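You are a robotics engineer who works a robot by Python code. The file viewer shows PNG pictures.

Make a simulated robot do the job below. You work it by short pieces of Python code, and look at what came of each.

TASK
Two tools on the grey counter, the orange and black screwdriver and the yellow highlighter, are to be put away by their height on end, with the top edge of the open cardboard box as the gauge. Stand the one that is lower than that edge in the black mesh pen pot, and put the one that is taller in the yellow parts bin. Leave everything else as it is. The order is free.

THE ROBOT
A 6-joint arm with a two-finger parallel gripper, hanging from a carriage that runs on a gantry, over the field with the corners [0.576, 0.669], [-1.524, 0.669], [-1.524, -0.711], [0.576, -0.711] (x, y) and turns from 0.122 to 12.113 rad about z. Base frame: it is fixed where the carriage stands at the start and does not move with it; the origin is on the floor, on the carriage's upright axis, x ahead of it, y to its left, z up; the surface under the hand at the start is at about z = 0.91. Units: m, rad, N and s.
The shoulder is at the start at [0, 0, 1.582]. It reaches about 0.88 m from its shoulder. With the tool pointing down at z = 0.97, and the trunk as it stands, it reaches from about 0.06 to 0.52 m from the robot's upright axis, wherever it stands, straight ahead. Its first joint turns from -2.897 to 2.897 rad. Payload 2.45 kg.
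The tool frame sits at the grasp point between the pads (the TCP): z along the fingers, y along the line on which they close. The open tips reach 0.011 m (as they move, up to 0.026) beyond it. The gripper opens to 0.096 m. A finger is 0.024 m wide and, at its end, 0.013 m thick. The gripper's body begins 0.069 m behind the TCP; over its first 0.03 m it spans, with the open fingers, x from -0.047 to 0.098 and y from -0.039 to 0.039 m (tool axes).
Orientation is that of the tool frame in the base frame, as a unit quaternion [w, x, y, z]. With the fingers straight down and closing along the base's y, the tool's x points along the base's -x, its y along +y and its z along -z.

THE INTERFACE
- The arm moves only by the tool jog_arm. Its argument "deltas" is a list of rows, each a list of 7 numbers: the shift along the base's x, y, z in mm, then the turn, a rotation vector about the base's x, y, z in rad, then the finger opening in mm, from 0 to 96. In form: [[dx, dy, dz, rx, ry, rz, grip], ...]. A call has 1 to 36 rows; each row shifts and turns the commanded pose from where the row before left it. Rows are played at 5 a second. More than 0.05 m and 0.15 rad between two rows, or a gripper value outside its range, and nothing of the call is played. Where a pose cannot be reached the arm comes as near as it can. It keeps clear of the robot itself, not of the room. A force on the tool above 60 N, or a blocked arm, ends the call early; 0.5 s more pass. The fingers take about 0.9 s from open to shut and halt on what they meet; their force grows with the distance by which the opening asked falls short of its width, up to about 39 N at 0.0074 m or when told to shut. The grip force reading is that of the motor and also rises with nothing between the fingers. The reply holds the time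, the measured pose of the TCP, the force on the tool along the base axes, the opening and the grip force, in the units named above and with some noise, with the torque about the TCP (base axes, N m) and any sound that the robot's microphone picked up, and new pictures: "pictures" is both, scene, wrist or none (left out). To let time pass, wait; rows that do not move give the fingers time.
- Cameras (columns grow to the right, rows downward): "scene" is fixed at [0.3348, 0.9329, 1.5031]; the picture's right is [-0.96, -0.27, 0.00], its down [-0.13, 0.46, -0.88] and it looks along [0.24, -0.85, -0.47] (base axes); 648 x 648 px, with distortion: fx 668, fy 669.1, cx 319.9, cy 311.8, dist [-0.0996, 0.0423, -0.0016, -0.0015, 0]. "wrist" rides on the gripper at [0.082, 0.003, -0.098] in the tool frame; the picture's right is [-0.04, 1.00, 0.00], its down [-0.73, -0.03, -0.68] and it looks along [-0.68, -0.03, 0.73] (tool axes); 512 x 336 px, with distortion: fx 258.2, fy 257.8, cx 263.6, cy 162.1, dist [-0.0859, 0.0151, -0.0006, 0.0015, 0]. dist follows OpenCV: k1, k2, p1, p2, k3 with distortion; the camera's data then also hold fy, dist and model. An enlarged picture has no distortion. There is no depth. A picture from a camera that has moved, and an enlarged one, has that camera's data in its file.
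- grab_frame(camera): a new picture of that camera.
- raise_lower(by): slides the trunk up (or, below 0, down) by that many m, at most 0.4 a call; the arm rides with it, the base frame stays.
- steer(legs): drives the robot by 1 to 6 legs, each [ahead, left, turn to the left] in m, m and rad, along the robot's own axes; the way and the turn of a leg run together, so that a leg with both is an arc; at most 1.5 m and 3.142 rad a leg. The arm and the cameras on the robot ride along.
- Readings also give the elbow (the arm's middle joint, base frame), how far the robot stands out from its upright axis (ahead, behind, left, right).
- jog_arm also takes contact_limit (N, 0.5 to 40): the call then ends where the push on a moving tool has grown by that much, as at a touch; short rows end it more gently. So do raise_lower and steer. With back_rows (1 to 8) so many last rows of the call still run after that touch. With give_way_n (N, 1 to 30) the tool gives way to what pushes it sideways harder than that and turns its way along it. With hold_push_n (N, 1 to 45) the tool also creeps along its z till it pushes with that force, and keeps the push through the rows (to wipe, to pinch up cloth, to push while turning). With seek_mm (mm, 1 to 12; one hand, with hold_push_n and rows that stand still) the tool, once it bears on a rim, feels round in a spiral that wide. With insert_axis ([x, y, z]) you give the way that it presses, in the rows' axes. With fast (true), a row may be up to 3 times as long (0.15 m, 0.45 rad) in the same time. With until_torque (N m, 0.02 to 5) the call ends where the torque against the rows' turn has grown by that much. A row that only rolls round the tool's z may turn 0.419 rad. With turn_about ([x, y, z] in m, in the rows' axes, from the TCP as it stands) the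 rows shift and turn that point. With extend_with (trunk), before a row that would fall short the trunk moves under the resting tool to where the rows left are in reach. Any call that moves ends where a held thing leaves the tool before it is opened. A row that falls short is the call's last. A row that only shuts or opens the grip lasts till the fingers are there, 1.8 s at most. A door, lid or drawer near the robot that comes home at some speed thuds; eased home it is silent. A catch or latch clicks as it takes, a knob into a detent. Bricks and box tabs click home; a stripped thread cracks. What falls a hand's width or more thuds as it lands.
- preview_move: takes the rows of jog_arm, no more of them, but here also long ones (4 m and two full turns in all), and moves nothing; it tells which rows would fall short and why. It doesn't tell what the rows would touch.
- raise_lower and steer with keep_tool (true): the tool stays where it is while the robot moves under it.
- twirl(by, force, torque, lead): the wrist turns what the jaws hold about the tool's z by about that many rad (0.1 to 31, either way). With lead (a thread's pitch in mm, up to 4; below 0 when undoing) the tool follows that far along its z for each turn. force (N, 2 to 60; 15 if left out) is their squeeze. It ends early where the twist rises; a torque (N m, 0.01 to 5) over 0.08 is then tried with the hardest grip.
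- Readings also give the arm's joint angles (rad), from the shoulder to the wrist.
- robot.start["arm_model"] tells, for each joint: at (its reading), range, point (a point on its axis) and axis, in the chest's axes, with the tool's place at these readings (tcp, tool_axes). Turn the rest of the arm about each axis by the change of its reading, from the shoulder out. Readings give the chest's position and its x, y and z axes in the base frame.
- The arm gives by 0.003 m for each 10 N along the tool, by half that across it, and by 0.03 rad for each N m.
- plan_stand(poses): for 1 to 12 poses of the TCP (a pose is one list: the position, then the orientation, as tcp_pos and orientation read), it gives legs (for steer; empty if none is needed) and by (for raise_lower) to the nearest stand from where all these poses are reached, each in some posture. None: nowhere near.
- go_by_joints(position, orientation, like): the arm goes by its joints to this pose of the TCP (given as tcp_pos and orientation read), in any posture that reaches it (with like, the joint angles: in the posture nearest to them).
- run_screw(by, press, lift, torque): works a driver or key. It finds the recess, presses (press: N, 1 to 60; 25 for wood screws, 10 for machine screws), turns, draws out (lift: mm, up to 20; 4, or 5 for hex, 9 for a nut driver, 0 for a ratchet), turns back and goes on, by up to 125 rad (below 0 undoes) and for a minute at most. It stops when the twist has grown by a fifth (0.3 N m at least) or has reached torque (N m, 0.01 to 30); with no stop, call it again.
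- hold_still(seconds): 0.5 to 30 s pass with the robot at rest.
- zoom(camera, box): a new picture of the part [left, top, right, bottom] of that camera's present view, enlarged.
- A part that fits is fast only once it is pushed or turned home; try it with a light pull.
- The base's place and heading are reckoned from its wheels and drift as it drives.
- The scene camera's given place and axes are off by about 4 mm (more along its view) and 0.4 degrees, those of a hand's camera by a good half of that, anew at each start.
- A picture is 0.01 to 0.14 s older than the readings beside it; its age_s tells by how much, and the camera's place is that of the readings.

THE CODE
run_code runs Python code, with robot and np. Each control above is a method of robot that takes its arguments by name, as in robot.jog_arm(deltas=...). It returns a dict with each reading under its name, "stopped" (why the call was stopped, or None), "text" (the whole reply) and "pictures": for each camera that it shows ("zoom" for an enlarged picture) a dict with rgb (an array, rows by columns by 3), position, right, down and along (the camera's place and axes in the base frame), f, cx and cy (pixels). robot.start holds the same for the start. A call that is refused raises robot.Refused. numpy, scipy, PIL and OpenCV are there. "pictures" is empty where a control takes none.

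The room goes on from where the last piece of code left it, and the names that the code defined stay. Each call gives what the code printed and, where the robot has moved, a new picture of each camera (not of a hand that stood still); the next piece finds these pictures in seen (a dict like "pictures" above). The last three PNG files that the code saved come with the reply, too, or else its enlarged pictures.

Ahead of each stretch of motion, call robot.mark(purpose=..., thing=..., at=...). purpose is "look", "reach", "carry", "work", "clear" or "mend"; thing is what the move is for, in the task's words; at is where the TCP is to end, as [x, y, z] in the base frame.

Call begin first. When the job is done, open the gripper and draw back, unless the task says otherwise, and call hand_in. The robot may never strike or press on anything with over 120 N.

Request:
begin()

```text
The code runs in /workdir/runs/start0.
t: 0.0
tcp_pos: [0.4357, -0.0077, 1.0001]
orientation: [0.0, 0.0, 1.0, 0.001]
force: [0.1, 0.3, -0.9]
moment: [-0.03, -0.01, -0.02]
grip_width: 0.096
gripper_force: 0.0
joint angles: [0.016, 0.274, 0.0, 1.319, 0.0, -1.593, -0.016]
elbow: [0.1323, -0.004, 1.248]
trunk travel left (down, up): [-0.536, 0.066]
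robot x, y, heading: [-0.0, -0.0018, 0.001]
stands out: [0.483, 0.094, 0.109, 0.117]
chest position: [0.0003, -0.0005, 1.581]
chest axes: [[1.0, 0.0, 0.0], [0.0, 1.0, 0.0], [0.0, 0.0, 1.0]]
at 0 s; pictures: scene, wrist
```

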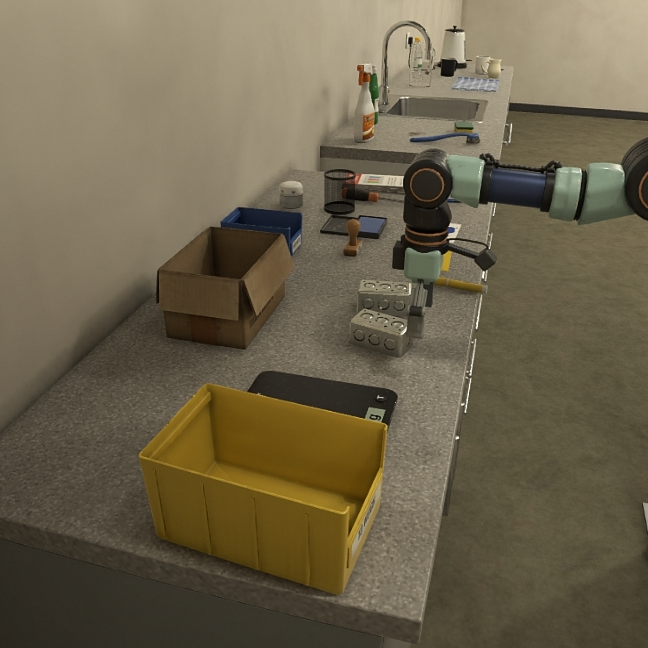

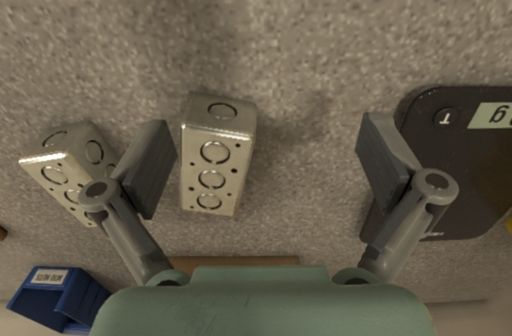

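```python
import json
from PIL import Image
s=robot.start
for k,v in s.items():
    if k!='pictures': print(k,v)
for c,p in s['pictures'].items():
    print(c,{k:v for k,v in p.items() if k!='rgb'})
z1=robot.zoom(camera='scene',box=[300,140,440,280])
z2=robot.zoom(camera='scene',box=[400,190,520,310])
z3=robot.zoom(camera='scene',box=[145,195,315,365])
print({k:v for k,v in z1['pictures']['zoom'].items() if k!='rgb'}, z1['pictures']['zoom']['rgb'].shape)
```

```text
stopped None
text t: 0.0
tcp_pos: [0.4357, -0.0077, 1.0001]
orientation: [0.0, 0.0, 1.0, 0.001]
force: [0.1, 0.3, -0.9]
moment: [-0.03, -0.01, -0.02]
grip_width: 0.096
gripper_force: 0.0
joint angles: [0.016, 0.274, 0.0, 1.319, 0.0, -1.593, -0.016]
elbow: [0.1323, -0.004, 1.248]
trunk travel left (down, up): [-0.536, 0.066]
robot x, y, heading: [-0.0, -0.0018, 0.001]
stands out: [0.483, 0.094, 0.109, 0.117]
chest position: [0.0003, -0.0005, 1.581]
chest axes: [[1.0, 0.0, 0.0], [0.0, 1.0, 0.0], [0.0, 0.0, 1.0]]
t 0.0
tcp_pos [0.4357, -0.0077, 1.0001]
orientation [0.0, 0.0, 1.0, 0.001]
force [0.1, 0.3, -0.9]
moment [-0.03, -0.01, -0.02]
grip_width 0.096
gripper_force 0.0
joint angles [0.016, 0.274, 0.0, 1.319, 0.0, -1.593, -0.016]
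elbow [0.1323, -0.004, 1.248]
trunk travel left (down, up) [-0.536, 0.066]
robot x, y, heading [-0.0, -0.0018, 0.001]
stands out [0.483, 0.094, 0.109, 0.117]
chest position [0.0003, -0.0005, 1.581]
chest axes [[1.0, 0.0, 0.0], [0.0, 1.0, 0.0], [0.0, 0.0, 1.0]]
arm_model {'at': [0.01641, 0.27471, 0.0, 1.31929, 0.0, -1.59401, -0.01641], 'range': [[-2.86234, 2.86234], [-1.15192, 2.16421], [0.0, 0.0], [0.03491, 2.56563], [-2.86234, 2.86234], [-2.00713, 0.95993], [-3.00197, 3.00197]], 'point': [[0.0, 0.0, 0.1009], [0.0, 0.0, 0.0], [0.0288, -0.0005, -0.1022], [0.1311, -0.0021, -0.3308], [0.2292, -0.0037, -0.365], [0.4358, -0.0071, -0.3602], [0.4358, -0.0071, -0.4302]], 'axis': [[0.0, 0.0, -1.0], [-0.0163, -0.9999, 0.0], [0.0, 0.0, 0.0], [-0.0163, -0.9999, 0.0], [0.9996, -0.0163, 0.0233], [-0.0163, -0.9999, 0.0], [0.0001, -0.0001, -1.0]], 'slides': [False, False, False, False, False, False, False], 'tcp': [0.4358, -0.0071, -0.5818], 'tool_axes': [[-1.0, 0.0, -0.0001], [0.0, 1.0, -0.0001], [0.0001, -0.0001, -1.0]]}
scene {'position': array([0.3348, 0.9329, 1.5031]), 'right': array([-0.9624, -0.2718,  0.    ]), 'down': array([-0.1285,  0.455 , -0.8812]), 'along': array([ 0.2395, -0.848 , -0.4728]), 'f': 668.0, 'cx': 319.9, 'cy': 311.8, 'fy': 669.1, 'dist': array([-0.0996,  0.0423, -0.0016, -0.0015,  0.    ]), 'model': 'radial', 'age_s': 0.023}
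wrist {'position': array([ 0.3541, -0.0035,  1.0974]), 'right': array([0.0399, 0.9992, 0.0012]), 'down': array([ 0.7325, -0.03  ,  0.6801]), 'along': array([ 0.6796, -0.0263, -0.7331]), 'f': 258.2, 'cx': 263.6, 'cy': 162.1, 'fy': 257.8, 'dist': array([-0.0859,  0.0151, -0.0006,  0.0015,  0.    ]), 'model': 'radial', 'age_s': 0.05}
{'position': array([0.3348, 0.9329, 1.5031]), 'right': array([-0.9624, -0.2718,  0.    ]), 'down': array([-0.1285,  0.455 , -0.8812]), 'along': array([ 0.2395, -0.848 , -0.4728]), 'f': 3064.3, 'cx': 91.4, 'cy': 793.4, 'age_s': 0.023} (648, 648, 3)
at 0 s; pictures: 002_zoom.png, 003_zoom.png, 004_zoom.png
```

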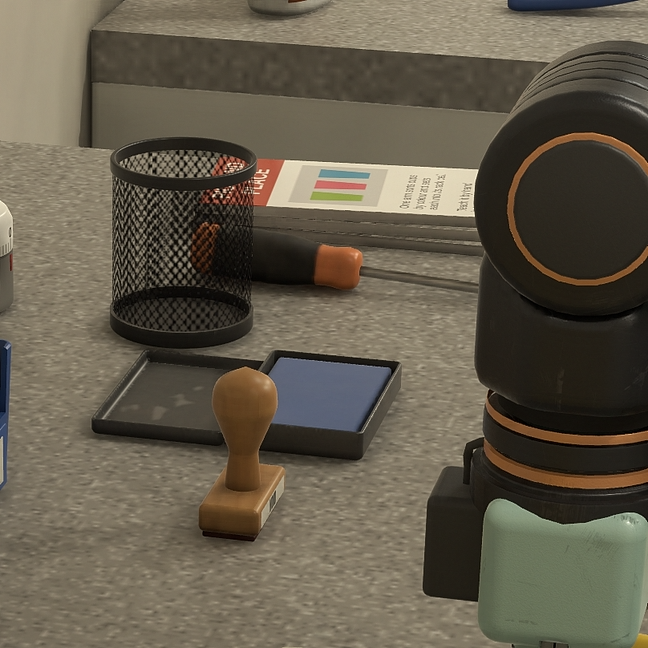

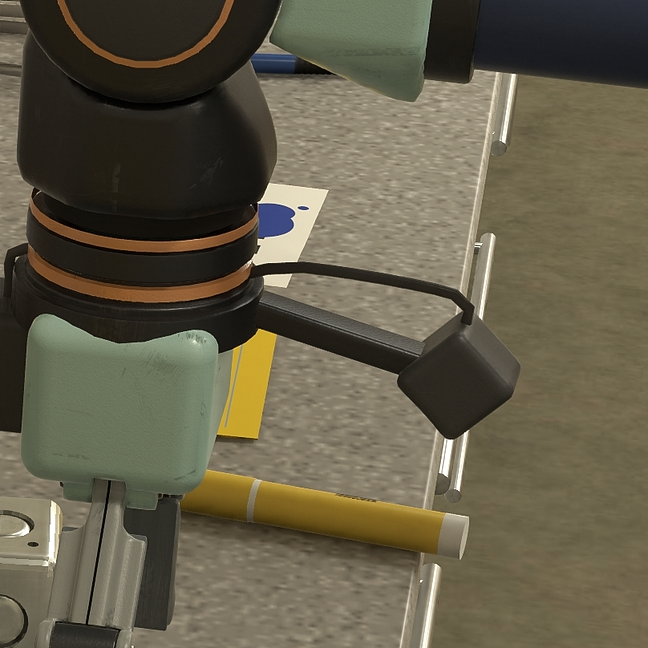

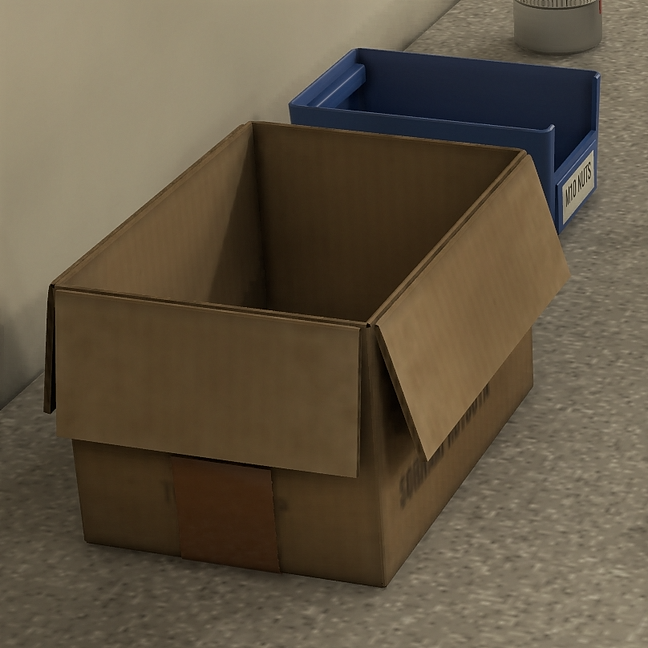

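```python
import cv2
from scipy.spatial.transform import Rotation as Rot
def ray(p,u,v):
    f=p['f'];fy=p.get('fy',f)
    if 'dist' in p and p['dist'] is not None:
        K=np.array([[f,0,p['cx']],[0,fy,p['cy']],[0,0,1.]])
        x,y=cv2.undistortPointsIter(np.array([[[u,v]]],float),K,np.array(p['dist'],float),None,None,(3,100,1e-9))[0,0]
    else:
        x=(u-p['cx'])/f;y=(v-p['cy'])/fy
    d=np.array(p['right'])*x+np.array(p['down'])*y+np.array(p['along'])
    return np.array(p['position']),d/np.linalg.norm(d)
def onz(p,u,v,z):
    o,d=ray(p,u,v);return o+d*(z-o[2])/d[2]
def proj(p,P):
    r=np.array(P)-p['position']
    x,y,z=r@p['right'],r@p['down'],r@p['along'];x/=z;y/=z
    if 'dist' in p:
        k1,k2,p1,p2,k3=p['dist'];r2=x*x+y*y;g=1+k1*r2+k2*r2*r2+k3*r2**3
        x,y=x*g+2*p1*x*y+p2*(r2+2*x*x),y*g+p1*(r2+2*y*y)+2*p2*x*y
    return np.array([p['cx']+p['f']*x,p['cy']+p.get('fy',p['f'])*y])
def tri(*obs):
    A=np.zeros((3,3));b=np.zeros(3)
    for p,u,v in obs:
        o,d=ray(p,u,v);M=np.eye(3)-np.outer(d,d);A+=M;b+=M@o
    P=np.linalg.solve(A,b)
    res=[np.linalg.norm((np.eye(3)-np.outer(ray(p,u,v)[1],ray(p,u,v)[1]))@(P-ray(p,u,v)[0])) for p,u,v in obs]
    return P,np.round(res,4)
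def height(p,base,u,v):
    o,d=ray(p,u,v);t=((base[:2]-o[:2])@d[:2])/(d[:2]@d[:2]);return o+t*d
np.set_printoptions(precision=4,suppress=True)
Z=0.91
a,b,c=[z['pictures']['zoom'] for z in (z1,z2,z3)]
S=s['pictures']['scene'];W0=s['pictures']['wrist']
B=onz(c,385,586,Z);print('box corner',B,height(c,B,369,324))
B=onz(c,85,541,Z);print('box corner',B,height(c,B,53,286))
B=onz(c,533,388,Z);print('box corner',B,height(c,B,526,150))
print('hl end',onz(b,464,537,Z+.009),onz(b,252,500,Z+.009),onz(b,184,492,Z+.009))
print('sd',onz(a,192,245,Z+.015),onz(a,360,270,Z+.015),onz(a,476,287,Z+.01))
print('pot base',onz(a,110,320,Z),onz(a,254,320,Z),onz(a,182,346,Z))
B=(onz(a,110,320,Z)+onz(a,254,320,Z))/2;print(B,height(a,B,184,162))
for uv in [(157,537),(343,594),(381,505)]: print('bin',onz(S,*uv,Z))
for uv in [(420,622),(0,520),(478,320),(495,200),(297,171)]: print('counter',onz(S,*uv,Z))
z4=robot.zoom(camera='scene',box=[130,350,410,630])
z5=robot.zoom(camera='scene',box=[335,260,445,370])
z6=robot.zoom(camera='scene',box=[400,150,510,260])
```

```text
box corner [0.7205 0.0328 0.91  ] [0.7205 0.0328 1.0403]
box corner [0.869  0.0332 0.91  ] [0.8689 0.0332 1.0398]
box corner [ 0.7187 -0.1719  0.91  ] [ 0.7188 -0.1718  1.0417]
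hl end [ 0.3372 -0.2935  0.919 ] [ 0.4166 -0.304   0.919 ] [ 0.4423 -0.3041  0.919 ]
sd [ 0.7584 -0.7887  0.925 ] [ 0.6525 -0.7703  0.925 ] [ 0.5842 -0.7732  0.92  ]
pot base [ 0.7814 -0.6878  0.91  ] [ 0.7017 -0.7103  0.91  ] [ 0.7309 -0.6569  0.91  ]
[ 0.7416 -0.699   0.91  ] [ 0.7417 -0.699   1.0028]
bin [0.667  0.4546 0.91  ]
bin [0.4393 0.4719 0.91  ]
bin [0.4265 0.3314 0.91  ]
counter [0.3549 0.485  0.91  ]
counter [0.8625 0.4871 0.91  ]
counter [ 0.3453 -0.1793  0.91  ]
counter [ 0.3463 -0.8901  0.91  ]
counter [ 0.9547 -1.0005  0.91  ]
at 0 s; pictures: 005_zoom.png, 006_zoom.png, 007_zoom.png
```

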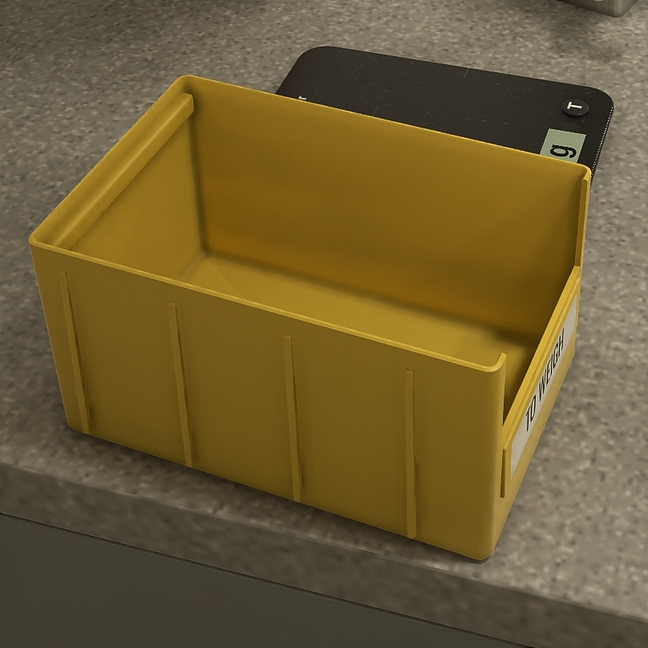

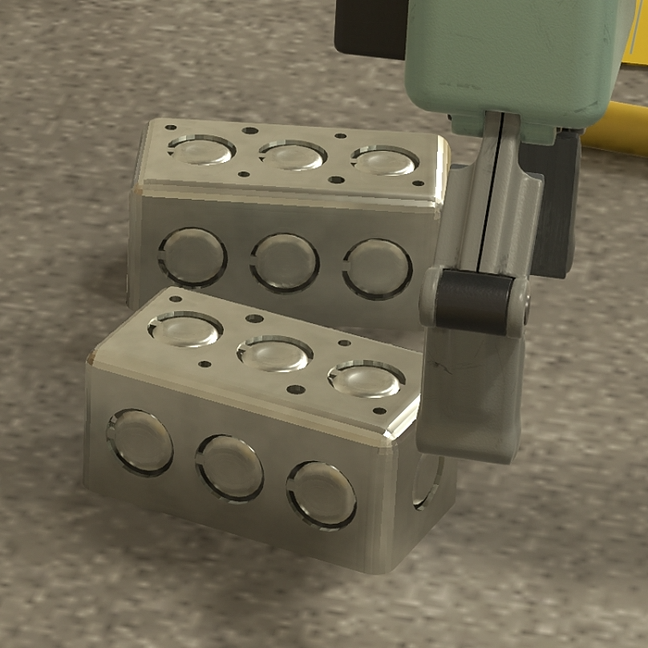

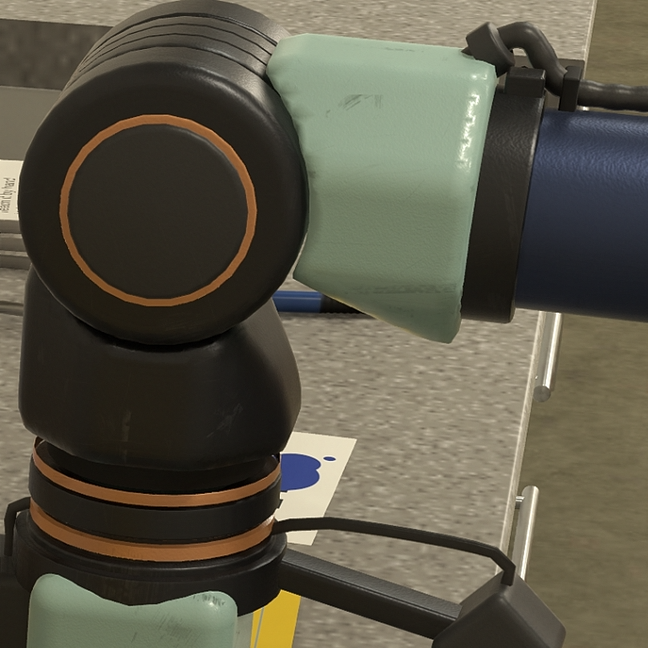

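```python
from scipy.optimize import least_squares
from scipy.interpolate import CubicSpline, PchipInterpolator
AM=s['arm_model']
def fk(q,full=False):
    T=np.eye(4);pts=[]
    for i in range(7):
        ax=np.array(AM['axis'][i]);pt=np.array(AM['point'][i])
        pts.append(T[:3,:3]@pt+T[:3,3])
        if np.linalg.norm(ax)<.5: continue
        R=Rot.from_rotvec(ax/np.linalg.norm(ax)*(q[i]-AM['at'][i])).as_matrix()
        M=np.eye(4);M[:3,:3]=R;M[:3,3]=pt-R@pt;T=T@M
    p=T[:3,:3]@np.array(AM['tcp'])+T[:3,3];R=T[:3,:3]@np.array(AM['tool_axes']).T
    return (p,R,pts) if full else (p,R)
idx=[0,1,3,4,5,6]
def ik(p,R,q0,chest):
    def full(x):
        q=np.zeros(7);q[idx]=x;return q
    def f(x):
        pp,RR=fk(full(x));return np.r_[pp+chest-p,0.3*Rot.from_matrix(RR@R.as_matrix().T).as_rotvec()]
    rg=np.array(AM['range'])[idx]
    r=least_squares(f,np.clip(np.array(q0)[idx],rg[:,0]+1e-4,rg[:,1]-1e-4),bounds=(rg[:,0],rg[:,1]))
    return full(r.x),np.linalg.norm(r.fun)
R0=Rot.from_matrix(np.diag([-1.,1,-1]))
def ori(pitch,yaw=0,roll=0):
    # pitch>0: fingers point forward (+x); degrees
    return Rot.from_euler('z',yaw,degrees=True)*Rot.from_euler('x',roll,degrees=True)*Rot.from_euler('y',-pitch,degrees=True)*R0
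def q2R(q): return Rot.from_quat([q[1],q[2],q[3],q[0]])
def R2q(R): x=R.as_quat();return [x[3],x[0],x[1],x[2]]
def pose(r): return np.array(r['tcp_pos']),q2R(r['orientation'])
def path(way,step=0.03,turn=0.11,ease=True,nmin=2):
    # way: list of (pos,R,grip mm); smooth curve through them
    P=np.array([w[0] for w in way],float);Ra=way[0][1]
    V=np.array([(w[1]*Ra.inv()).as_rotvec() for w in way]);G=np.array([w[2] for w in way],float)
    d=np.maximum(np.linalg.norm(np.diff(P,axis=0),axis=1)/step,np.linalg.norm(np.diff(V,axis=0),axis=1)/turn)
    t=np.r_[0,np.cumsum(np.maximum(d,1e-3))]
    fP=PchipInterpolator(t,P);fV=PchipInterpolator(t,V)
    n=max(nmin,int(np.ceil(t[-1]))+(2 if ease else 0))
    w=np.ones(n)
    if ease and n>=4: w[0]=w[-1]=.35;w[1]=w[-2]=.75
    u=np.r_[0,np.cumsum(w)]/w.sum()*t[-1]
    poses=[(fP(x),Rot.from_rotvec(fV(x))*Ra,float(np.interp(x,t,G))) for x in u]
    rows=[[*map(float,(b[0]-a[0])*1000),*map(float,(b[1]*a[1].inv()).as_rotvec()),b[2]] for a,b in zip(poses,poses[1:])]
    return rows,poses
def check(poses,q0,chest,every=1):
    q=np.array(q0)
    for i,(p,R,g) in enumerate(poses):
        q,e=ik(p,R,q,np.array(chest))
        if i%every==0 or i==len(poses)-1: print(i,p.round(3),q.round(2),round(e,4),'elbow',(fk(q,True)[2][3]+chest).round(2))
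    return q
cur=s
p0,Rr=pose(cur)
Rg=ori(60,-6);g=np.array([0.345,-0.295,0.935]);pre=g-0.08*Rg.apply([0,0,1])
rows,poses=path([(p0,Rr,96),([0.32,-0.23,1.01],ori(28,-4),70),(pre,Rg,50),(g,Rg,50)])
q=check(poses,cur['joint angles'],cur['chest position'])
print(robot.preview_move(deltas=rows)['text'])
rows,poses=path([(g,Rg,0),(g+[0,0,.06],ori(55,-6),0),([0.34,-0.29,1.17],ori(-30,-6),0)])
q=check(poses,q,cur['chest position'])
```

```text
0 [ 0.436 -0.008  1.   ] [ 0.02  0.27  0.    1.32  0.   -1.6  -0.02] 0.0 elbow [ 0.13 -0.    1.25]
1 [ 0.43  -0.019  1.001] [ 0.05  0.25  0.    1.36  0.   -1.6  -0.04] 0.0 elbow [ 0.12 -0.01  1.25]
2 [ 0.418 -0.044  1.003] [ 0.11  0.2   0.    1.43  0.01 -1.6  -0.1 ] 0.0 elbow [ 0.11 -0.01  1.24]
3 [ 0.404 -0.075  1.006] [ 0.19  0.15  0.    1.51  0.01 -1.59 -0.17] 0.0 elbow [ 0.09 -0.02  1.24]
4 [ 0.389 -0.104  1.007] [ 0.28  0.1   0.    1.57  0.03 -1.56 -0.25] 0.0 elbow [ 0.07 -0.02  1.23]
5 [ 0.376 -0.131  1.008] [ 0.37  0.05  0.    1.63  0.06 -1.52 -0.33] 0.0 elbow [ 0.05 -0.02  1.23]
6 [ 0.363 -0.156  1.009] [ 0.46  0.02  0.    1.67  0.09 -1.47 -0.41] 0.0 elbow [ 0.04 -0.02  1.23]
7 [ 0.351 -0.179  1.01 ] [ 0.55 -0.02  0.    1.69  0.14 -1.42 -0.5 ] 0.0 elbow [ 0.03 -0.02  1.23]
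8 [ 0.339 -0.199  1.01 ] [ 0.64 -0.05  0.    1.71  0.2  -1.36 -0.59] 0.0 elbow [ 0.02 -0.01  1.23]
9 [ 0.328 -0.217  1.01 ] [ 0.73 -0.07  0.    1.72  0.27 -1.31 -0.69] 0.0 elbow [ 0.01 -0.01  1.23]
10 [ 0.318 -0.233  1.01 ] [ 0.82 -0.09  0.    1.72  0.35 -1.26 -0.79] 0.0 elbow [ 0.   -0.    1.23]
11 [ 0.308 -0.247  1.008] [ 0.92 -0.12  0.    1.69  0.48 -1.18 -0.93] 0.0 elbow [-0.    0.    1.23]
12 [ 0.297 -0.26   1.002] [ 1.03 -0.14  0.    1.63  0.66 -1.1  -1.13] 0.0 elbow [-0.01  0.01  1.23]
13 [ 0.287 -0.271  0.995] [ 1.14 -0.14  0.    1.54  0.87 -1.06 -1.36] 0.0 elbow [-0.01  0.01  1.23]
14 [ 0.28  -0.28   0.987] [ 1.22 -0.12  0.    1.42  1.05 -1.05 -1.56] 0.0 elbow [-0.    0.    1.23]
15 [ 0.276 -0.287  0.977] [ 1.26 -0.09  0.    1.32  1.15 -1.05 -1.69] 0.0 elbow [ 0.   -0.01  1.23]
16 [ 0.283 -0.291  0.967] [ 1.24 -0.05  0.    1.24  1.18 -1.02 -1.73] 0.0 elbow [ 0.01 -0.02  1.23]
17 [ 0.307 -0.294  0.953] [ 1.17  0.    0.    1.12  1.23 -0.93 -1.76] 0.0 elbow [ 0.02 -0.04  1.23]
18 [ 0.333 -0.295  0.941] [ 1.09  0.07  0.    1.    1.29 -0.85 -1.81] 0.0 elbow [ 0.03 -0.05  1.23]
19 [ 0.345 -0.295  0.935] [ 1.06  0.1   0.    0.93  1.33 -0.82 -1.84] 0.0 elbow [ 0.04 -0.06  1.23]
every row is in reach
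0 [ 0.345 -0.295  0.935] [ 1.06  0.1   0.    0.93  1.33 -0.82 -1.84] 0.0 elbow [ 0.04 -0.06  1.23]
1 [ 0.345 -0.295  0.946] [ 1.06  0.07  0.    1.02  1.26 -0.83 -1.75] 0.0 elbow [ 0.03 -0.05  1.23]
2 [ 0.345 -0.295  0.97 ] [ 1.05  0.02  0.    1.19  1.12 -0.86 -1.57] 0.0 elbow [ 0.02 -0.04  1.23]
3 [ 0.345 -0.295  0.995] [ 1.03 -0.01  0.    1.35  0.97 -0.92 -1.38] 0.0 elbow [ 0.02 -0.03  1.23]
4 [ 0.345 -0.295  1.014] [ 1.01 -0.02  0.    1.47  0.84 -0.98 -1.23] 0.0 elbow [ 0.02 -0.02  1.23]
5 [ 0.345 -0.295  1.033] [ 0.99 -0.02  0.    1.57  0.72 -1.06 -1.09] 0.0 elbow [ 0.02 -0.02  1.23]
6 [ 0.345 -0.295  1.051] [ 0.97 -0.01  0.    1.65  0.61 -1.16 -0.98] 0.0 elbow [ 0.02 -0.03  1.23]
7 [ 0.345 -0.295  1.069] [ 0.94  0.01  0.    1.72  0.52 -1.27 -0.87] 0.0 elbow [ 0.02 -0.03  1.23]
8 [ 0.344 -0.294  1.085] [ 0.91  0.04  0.    1.77  0.43 -1.39 -0.79] 0.0 elbow [ 0.03 -0.04  1.23]
9 [ 0.344 -0.294  1.101] [ 0.87  0.09  0.    1.81  0.35 -1.52 -0.72] 0.0 elbow [ 0.04 -0.05  1.23]
10 [ 0.344 -0.294  1.116] [ 0.84  0.14  0.    1.82  0.27 -1.65 -0.67] 0.0 elbow [ 0.06 -0.07  1.24]
11 [ 0.343 -0.293  1.129] [ 0.8   0.21  0.    1.81  0.2  -1.78 -0.63] 0.0 elbow [ 0.08 -0.08  1.24]
12 [ 0.343 -0.293  1.141] [ 0.76  0.27  0.    1.78  0.12 -1.9  -0.61] 0.0 elbow [ 0.09 -0.09  1.25]
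13 [ 0.342 -0.292  1.15 ] [ 0.73  0.34  0.    1.72  0.04 -2.01 -0.6 ] 0.001 elbow [ 0.11 -0.1   1.26]
14 [ 0.342 -0.292  1.159] [ 0.69  0.39  0.    1.61 -0.04 -2.01 -0.6 ] 0.0257 elbow [ 0.13 -0.11  1.27]
15 [ 0.341 -0.291  1.165] [ 0.66  0.48  0.    1.43 -0.13 -2.01 -0.6 ] 0.0471 elbow [ 0.15 -0.12  1.28]
16 [ 0.341 -0.291  1.168] [ 0.63  0.63  0.    1.11 -0.21 -2.01 -0.59] 0.0615 elbow [ 0.19 -0.14  1.32]
17 [ 0.34 -0.29  1.17] [ 0.6   0.83  0.    0.73 -0.25 -2.01 -0.55] 0.0613 elbow [ 0.24 -0.16  1.37]
18 [ 0.34 -0.29  1.17] [ 0.59  0.9   0.    0.58 -0.27 -2.01 -0.53] 0.0572 elbow [ 0.25 -0.17  1.39]
at 0 s; pictures: scene, wrist
```

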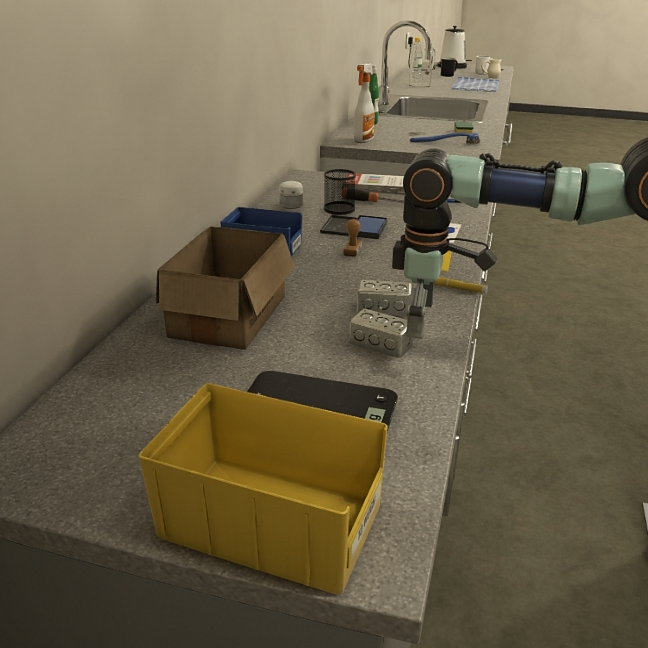

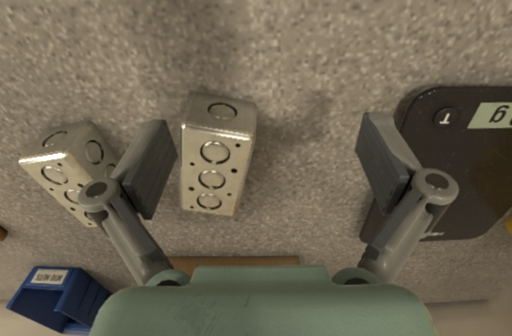

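```python
robot.mark(purpose='reach',thing='yellow highlighter',at=[0.345,-0.295,0.932])
rows,poses=path([(p0,Rr,96),([0.37,-0.14,1.015],ori(12,-2),88),([0.315,-0.25,1.01],ori(28,-4),80)],step=0.035)
r1=robot.jog_arm(deltas=rows,pictures='both');cur=r1
print(r1['text'])
za=robot.zoom(camera='scene',box=[400,230,508,338])['pictures']['zoom']
zb=robot.zoom(camera='scene',box=[315,140,445,270])['pictures']['zoom']
W1=r1['pictures']['wrist']
Image.fromarray(W1['rgb']).resize((1536,1008),Image.BICUBIC).save('w1.png')
Image.fromarray(za['rgb']).save('za.png');Image.fromarray(zb['rgb']).save('zb.png')
```

```text
t: 2.5
tcp_pos: [0.3145, -0.2514, 1.0107]
orientation: [0.244, 0.036, 0.969, -0.012]
force: [-1.3, 0.0, -0.4]
moment: [0.01, 0.01, 0.0]
grip_width: 0.0808
gripper_force: 0.0
joint angles: [0.857, -0.059, 0.0, 1.682, 0.353, -1.276, -0.827]
elbow: [0.0112, -0.0109, 1.225]
joints allow a turn about the tool's z of: [3.84, -2.094]
trunk travel left (down, up): [-0.536, 0.066]
robot x, y, heading: [-0.0, -0.0018, 0.001]
stands out: [0.337, 0.097, 0.109, 0.312]
chest position: [0.0003, -0.0005, 1.581]
chest axes: [[1.0, 0.0, 0.0], [0.0, 1.0, 0.0], [0.0, 0.0, 1.0]]
at 2 s; pictures: scene, wrist, w1.png, za.png, zb.png
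```

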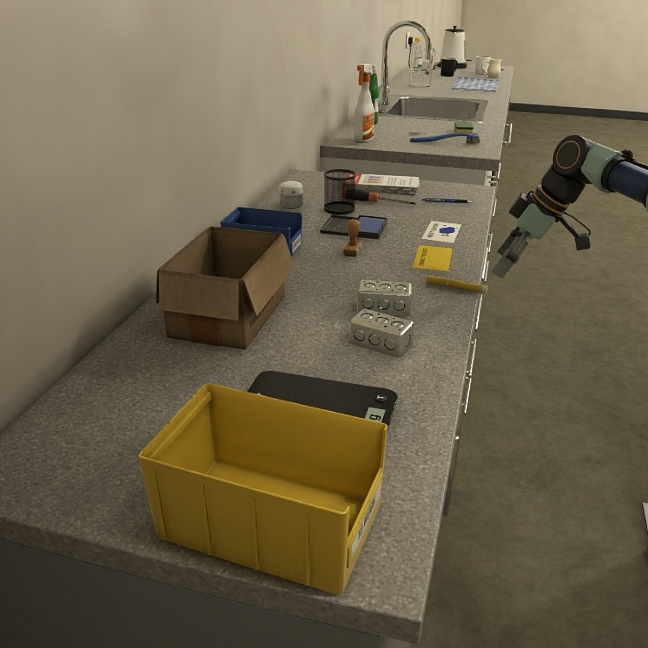

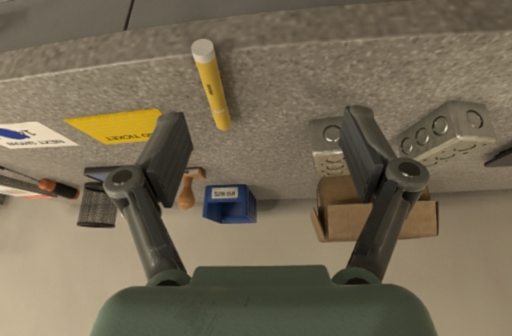

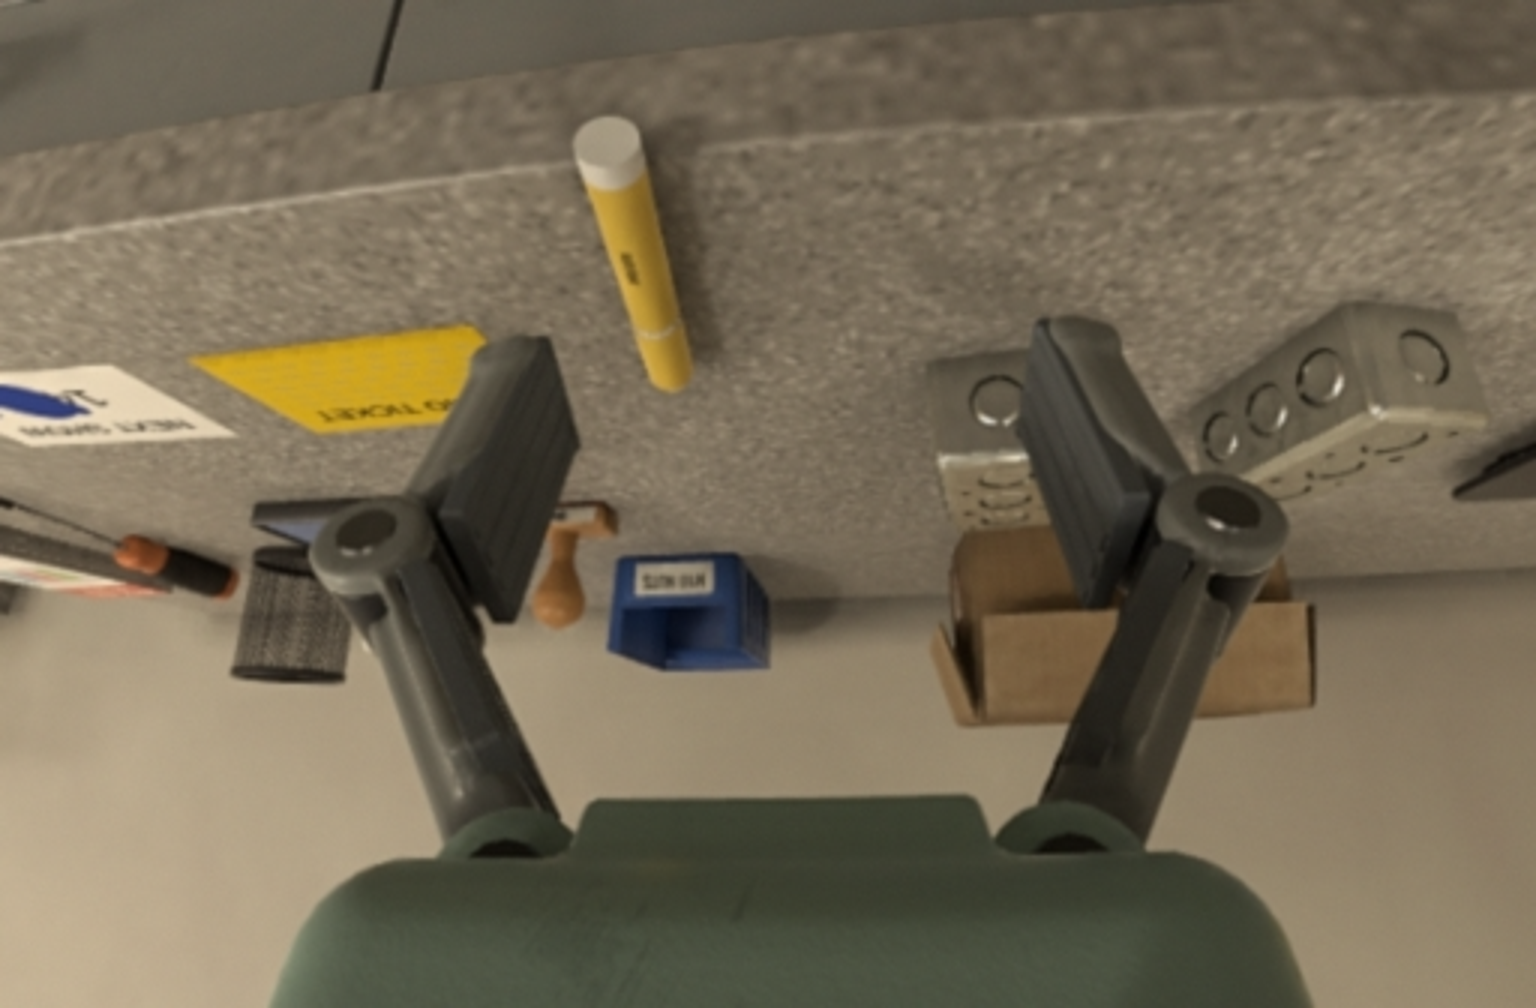

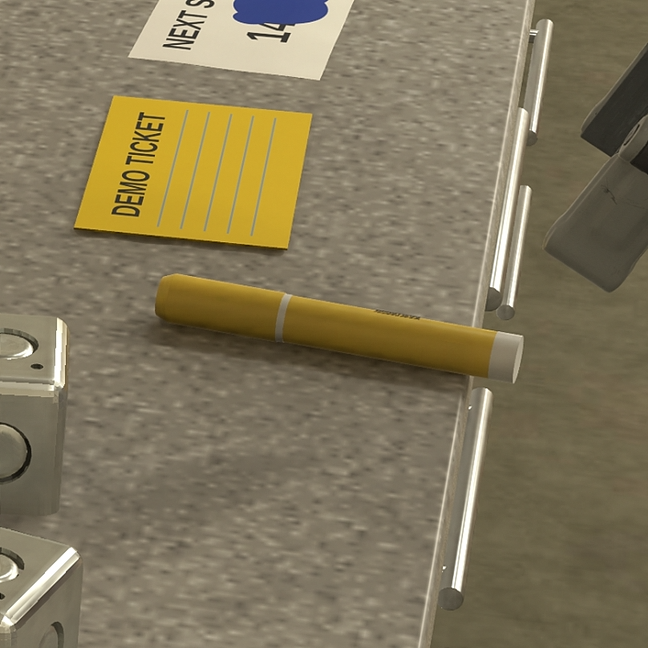

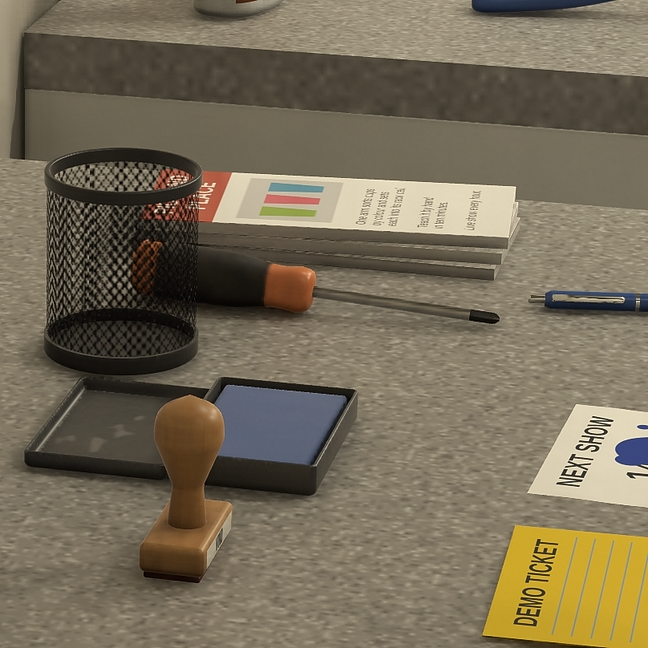

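```python
def w3(u,v): return ((u+.5)/3-.5,(v+.5)/3-.5)
print('tail',tri((za,519,359),(W1,*w3(607,143))))
print('cap',tri((za,156,297),(W1,*w3(671,376))))
print('ring',tri((za,284,317),(W1,*w3(658,318))))
print('ticket',tri((za,288,248),(W1,*w3(474,325))),tri((za,312,113),(W1,*w3(188,357))),tri((za,113,96),(W1,*w3(317,434))))
print('card',tri((za,321,80),(W1,*w3(112,365))),tri((za,128,57),(W1,*w3(237,437))))
print('hl scene',onz(za,519,359,.9185),onz(za,156,297,.9185),np.linalg.norm(onz(za,519,359,.9185)-onz(za,156,297,.9185)))
print('hl wrist',onz(W1,*w3(607,143),.9185),onz(W1,*w3(671,376),.9185))
print('edge',[onz(W1,*w3(*uv),.91) for uv in [(10,243),(570,163),(700,150),(1400,98)]])
print('sd',onz(zb,131,266,.927),onz(zb,314,290,.922),onz(zb,500,318,.915))
print('sd tri',tri((zb,131,266),(W1,*w3(232,583))),tri((zb,314,290),(W1,*w3(122,548))))
print('pot top',tri((zb,123,173),(W1,*w3(288,674))))
print('box top',tri((c,526,150),(W1,*w3(981,724))),tri((c,369,324),(W1,*w3(1314,705))))
print('diam',50/za['f']*((onz(za,519,359,.9185)-za['position'])@za['along']))
zw=robot.zoom(camera='wrist',box=[140,25,300,145])['pictures']['zoom']
print(zw['rgb'].shape)
```

```text
tail (array([ 0.3367, -0.2972,  0.9171]), array([0.0001, 0.0001]))
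cap (array([ 0.4602, -0.313 ,  0.9166]), array([0.0002, 0.0002]))
ring (array([ 0.4157, -0.306 ,  0.918 ]), array([0.0002, 0.0002]))
ticket (array([ 0.4212, -0.3762,  0.9116]), array([0.0006, 0.0006])) (array([ 0.4256, -0.5029,  0.9113]), array([0.0013, 0.0013])) (array([ 0.5022, -0.5009,  0.9115]), array([0.0004, 0.0004]))
card (array([ 0.426 , -0.5409,  0.9105]), array([0.0007, 0.0007])) (array([ 0.5029, -0.5476,  0.9096]), array([0.0003, 0.0003]))
hl scene [ 0.3367 -0.2941  0.9185] [ 0.4599 -0.3093  0.9185] 0.12415711222908103
hl wrist [ 0.3354 -0.2967  0.9185] [ 0.4562 -0.3119  0.9185]
edge [array([ 0.3508, -0.4989,  0.91  ]), array([ 0.3494, -0.3122,  0.91  ]), array([ 0.3498, -0.2772,  0.91  ]), array([ 0.3486, -0.1023,  0.91  ])]
sd [ 0.7568 -0.779   0.927 ] [ 0.6539 -0.7807  0.922 ] [ 0.5515 -0.7824  0.915 ]
sd tri (array([ 0.7564, -0.7753,  0.9253]), array([0.0028, 0.0028])) (array([ 0.6541, -0.7803,  0.9204]), array([0.0016, 0.0016]))
pot top (array([ 0.7413, -0.6925,  1.0028]), array([0.0028, 0.0028]))
box top (array([ 0.7193, -0.1733,  1.0415]), array([0.0004, 0.0004])) (array([0.7186, 0.0368, 1.0403]), array([0.0019, 0.0019]))
diam 0.016695934891723732
(333, 512, 3)
at 2 s; pictures: 014_zoom.png
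```

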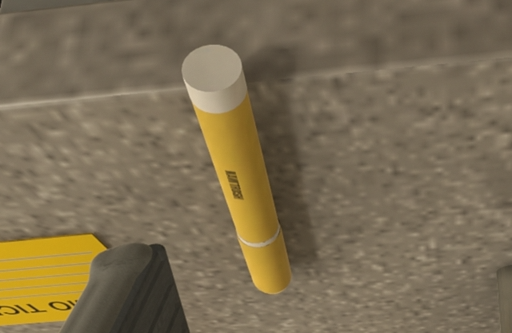

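```python
PIT=69;YAW=-7.2
Rg=ori(PIT,YAW);hd=np.array([np.cos(np.radians(YAW)),np.sin(np.radians(YAW)),0])
tail=np.array([0.3365,-0.297,0.918])
g=tail+0.000*hd;g[2]=0.932
pre=g-0.032*Rg.apply([0,0,1])
p,R=pose(cur)
rows,poses=path([(p,R,80),([0.300,-0.285,0.968],ori(58,YAW),55),(pre,Rg,45)],step=0.025,turn=0.11)
rows2,poses2=path([(pre,Rg,45),(g,Rg,45)],step=0.012)
q=check(poses+poses2,cur['joint angles'],cur['chest position'])
pv=robot.preview_move(deltas=rows+rows2)['text'];print(pv)
if pv.startswith('every row'):
    r2=robot.jog_arm(deltas=rows,pictures='both');cur=r2;print(r2['text'])
    zc=robot.zoom(camera='scene',box=[430,230,538,338])['pictures']['zoom']
    zw2=robot.zoom(camera='wrist',box=[140,20,390,230])['pictures']['zoom']
```

```text
0 [ 0.314 -0.251  1.011] [ 0.86 -0.06  0.    1.69  0.35 -1.28 -0.83] 0.0 elbow [ 0.01 -0.01  1.23]
1 [ 0.312 -0.254  1.009] [ 0.88 -0.07  0.    1.68  0.39 -1.24 -0.86] 0.0 elbow [ 0.01 -0.01  1.23]
2 [ 0.308 -0.26   1.004] [ 0.93 -0.09  0.    1.66  0.47 -1.18 -0.94] 0.0 elbow [ 0.   -0.    1.23]
3 [ 0.304 -0.267  0.997] [ 1.   -0.11  0.    1.61  0.6  -1.09 -1.07] 0.0 elbow [-0.    0.    1.23]
4 [ 0.301 -0.273  0.989] [ 1.06 -0.11  0.    1.53  0.75 -1.02 -1.21] 0.0 elbow [-0.    0.    1.23]
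5 [ 0.3   -0.279  0.98 ] [ 1.11 -0.1   0.    1.43  0.91 -0.97 -1.39] 0.0 elbow [ 0.   -0.    1.23]
6 [ 0.3   -0.284  0.97 ] [ 1.15 -0.07  0.    1.31  1.1  -0.94 -1.59] 0.0 elbow [ 0.   -0.01  1.23]
7 [ 0.302 -0.289  0.958] [ 1.19 -0.03  0.    1.14  1.29 -0.94 -1.81] 0.0 elbow [ 0.01 -0.03  1.23]
8 [ 0.305 -0.292  0.948] [ 1.2   0.03  0.    0.97  1.45 -0.96 -2.  ] 0.0 elbow [ 0.02 -0.04  1.23]
9 [ 0.307 -0.293  0.943] [ 1.21  0.07  0.    0.88  1.53 -0.97 -2.09] 0.0 elbow [ 0.02 -0.06  1.23]
10 [ 0.307 -0.293  0.943] [ 1.21  0.07  0.    0.88  1.53 -0.97 -2.09] 0.0 elbow [ 0.02 -0.06  1.23]
11 [ 0.31  -0.294  0.942] [ 1.2   0.08  0.    0.86  1.54 -0.96 -2.1 ] 0.0 elbow [ 0.02 -0.06  1.23]
12 [ 0.317 -0.295  0.94 ] [ 1.18  0.1   0.    0.82  1.57 -0.94 -2.12] 0.0 elbow [ 0.03 -0.07  1.23]
13 [ 0.326 -0.296  0.936] [ 1.15  0.13  0.    0.76  1.6  -0.92 -2.16] 0.0 elbow [ 0.03 -0.07  1.23]
14 [ 0.333 -0.297  0.933] [ 1.13  0.15  0.    0.71  1.63 -0.91 -2.19] 0.0 elbow [ 0.04 -0.08  1.24]
15 [ 0.336 -0.297  0.932] [ 1.12  0.17  0.    0.69  1.65 -0.9  -2.2 ] 0.0 elbow [ 0.04 -0.09  1.24]
every row is in reach
t: 5.0
tcp_pos: [0.3066, -0.2914, 0.9413]
orientation: [0.564, 0.05, 0.823, -0.034]
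force: [0.1, 0.4, 0.5]
moment: [-0.02, -0.01, 0.02]
grip_width: 0.044
gripper_force: 0.1
joint angles: [1.204, 0.073, 0.0, 0.862, 1.532, -0.969, -2.1]
elbow: [0.0237, -0.0562, 1.2331]
joints allow a turn about the tool's z of: [5.061, -0.873]
trunk travel left (down, up): [-0.536, 0.066]
robot x, y, heading: [-0.0, -0.0018, 0.001]
stands out: [0.339, 0.094, 0.109, 0.332]
chest position: [0.0003, -0.0005, 1.581]
chest axes: [[1.0, 0.0, 0.0], [0.0, 1.0, 0.0], [0.0, 0.0, 1.0]]
at 5 s; pictures: scene, wrist, 017_zoom.png, 018_zoom.png
```

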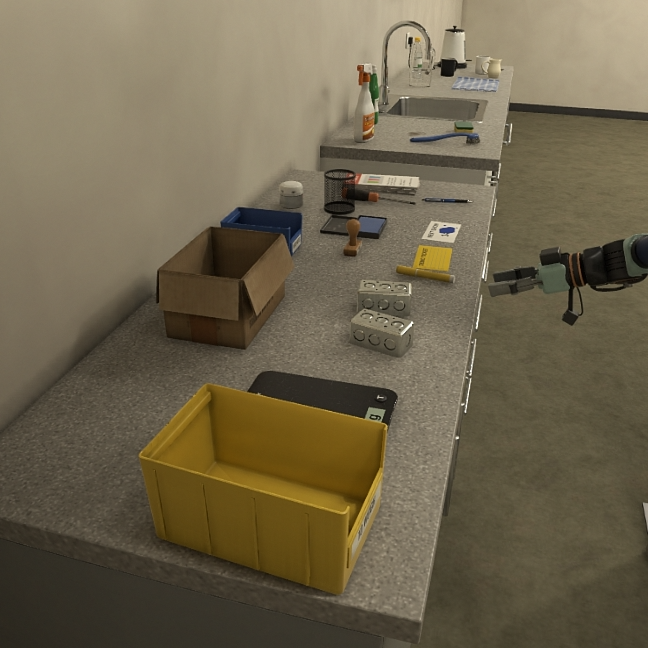

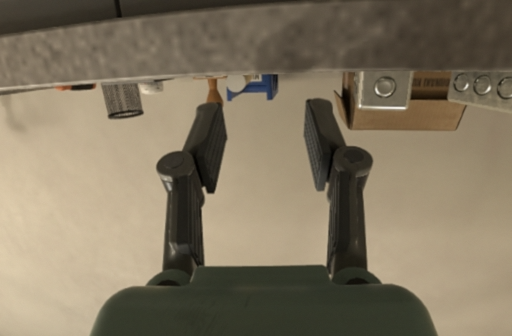

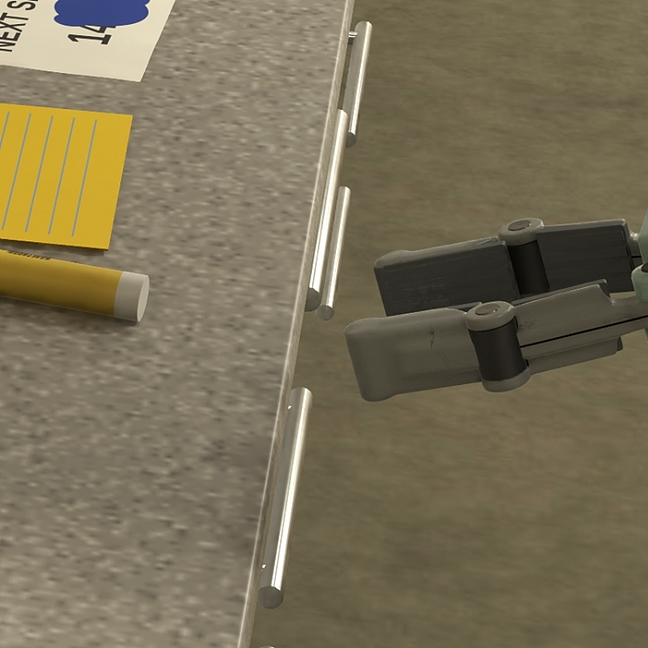

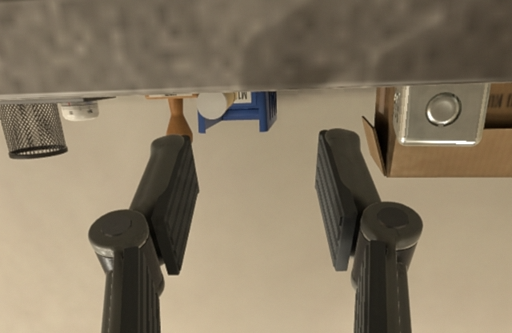

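```python
zd=robot.zoom(camera='scene',box=[380,220,488,328])['pictures']['zoom']
zw3=robot.zoom(camera='wrist',box=[195,55,285,115])['pictures']['zoom']
import time; time.sleep(1)
ze=robot.zoom(camera='scene',box=[380,220,488,328])['pictures']['zoom']
print(np.abs(ze['rgb'].astype(float)-zd['rgb']).mean(),zw3['rgb'].shape,zw3['position'])
```

```text
0.8067891708581009 (333, 512, 3) [ 0.1879 -0.2733  0.9011]
at 5 s; pictures: 020_zoom.png, 021_zoom.png, 022_zoom.png
```

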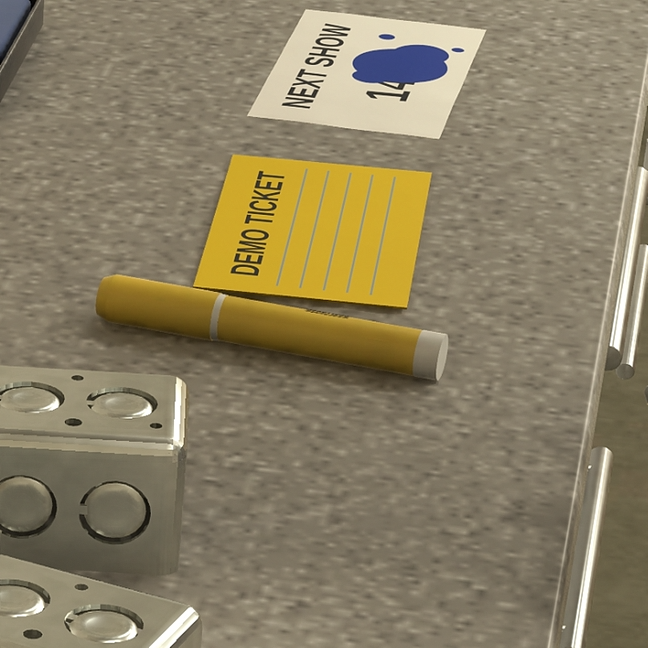

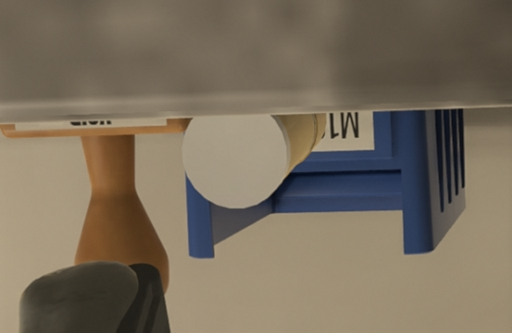

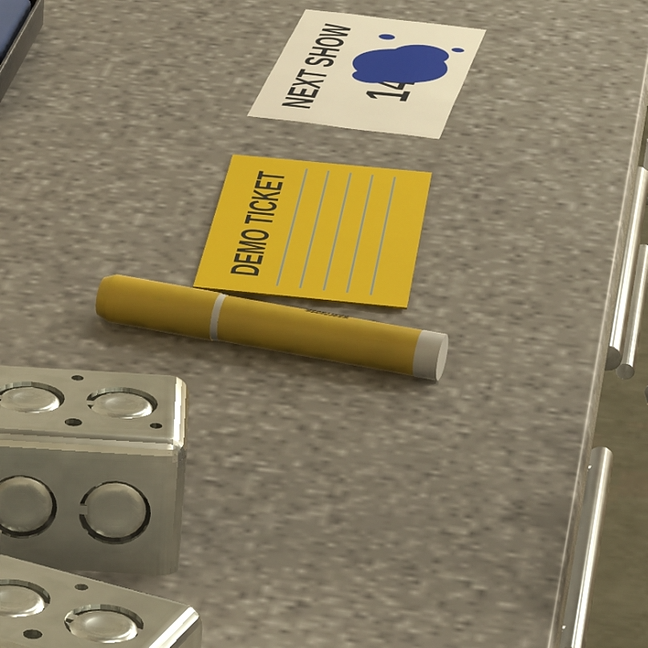

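```python
t2,res=tri((zd,441,357),(zw3,236,155));print(t2,res)
print(onz(zd,441,357,.917),onz(zd,96,297,.9168))
d=onz(zd,96,297,.9168)-onz(zd,441,357,.917);print(np.degrees(np.arctan2(d[1],d[0])),np.linalg.norm(d))
for uv in [(0,122),(236,114),(500,106)]:
    o,dd=ray(zw3,*uv);print('edge',o+dd*(0.35-o[0])/dd[0])
print('ticket',onz(zd,407,308,.9115),onz(zd,194,287,.9115))
p,R=pose(cur)
# finger corners in tool frame
for nm,obs in [('left(+y) low tip',((zc,362,399),(zw2,345,131))),('right low tip',((zc,386,326),(zw2,188,138)))]:
    P,res=tri(*obs);print(nm,P,res,R.inv().apply(P-p))
for PIT in (69,67,65):
    Rg=ori(PIT,-7.5);g=np.array([t2[0],t2[1],0.932])
    rows,poses=path([(p,R,45),(g,Rg,45)])
    print(PIT,ik(g,Rg,cur['joint angles'],np.array(cur['chest position'])),robot.preview_move(deltas=rows)['text'])
```

```text
[ 0.4053 -0.3273  0.917 ] [0.0001 0.0001]
[ 0.4053 -0.3276  0.917 ] [ 0.5284 -0.3449  0.9168]
-7.967347010532111 0.12437085346709761
edge [ 0.35   -0.3415  0.9084]
edge [ 0.35   -0.3132  0.9084]
edge [ 0.35   -0.2832  0.9086]
ticket [ 0.4217 -0.3772  0.9115] [ 0.4977 -0.3746  0.9115]
left(+y) low tip [ 0.3274 -0.2618  0.921 ] [0.0005 0.0005] [0.0128 0.0319 0.0233]
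right low tip [ 0.3226 -0.3163  0.9222] [0.0002 0.0002] [ 0.011  -0.0228  0.0245]
69 (array([ 0.9771,  0.4629,  0.    ,  0.222 ,  1.9142, -0.8209, -2.4483]), np.float64(0.010428137046716107)) would fall short: row 5, 6 (row 5: the arm is stretched; short by 0.017 m and 0.0 rad; the last pose is in reach with the trunk moved by -0.1 m; with extend_with the robot looks for a place from which the rows are in reach)
67 (array([ 0.9735,  0.4704,  0.    ,  0.2221,  1.8815, -0.7969, -2.4195]), np.float64(0.00610686575593366)) would fall short: row 5, 6 (row 5: the arm is stretched; short by 0.007 m and 0.0 rad; the last pose is in reach with the trunk moved by -0.1 m; with extend_with the robot looks for a place from which the rows are in reach)
65 (array([ 0.9695,  0.4782,  0.    ,  0.2221,  1.8463, -0.773 , -2.3877]), np.float64(0.00193314464691646)) would fall short: row 6 (row 6: the arm is stretched; short by 0.005 m and 0.0 rad; the last pose is in reach with the trunk moved by -0.1 m; with extend_with the robot looks for a place from which the rows are in reach)
at 5 s; pictures: scene, wrist
```

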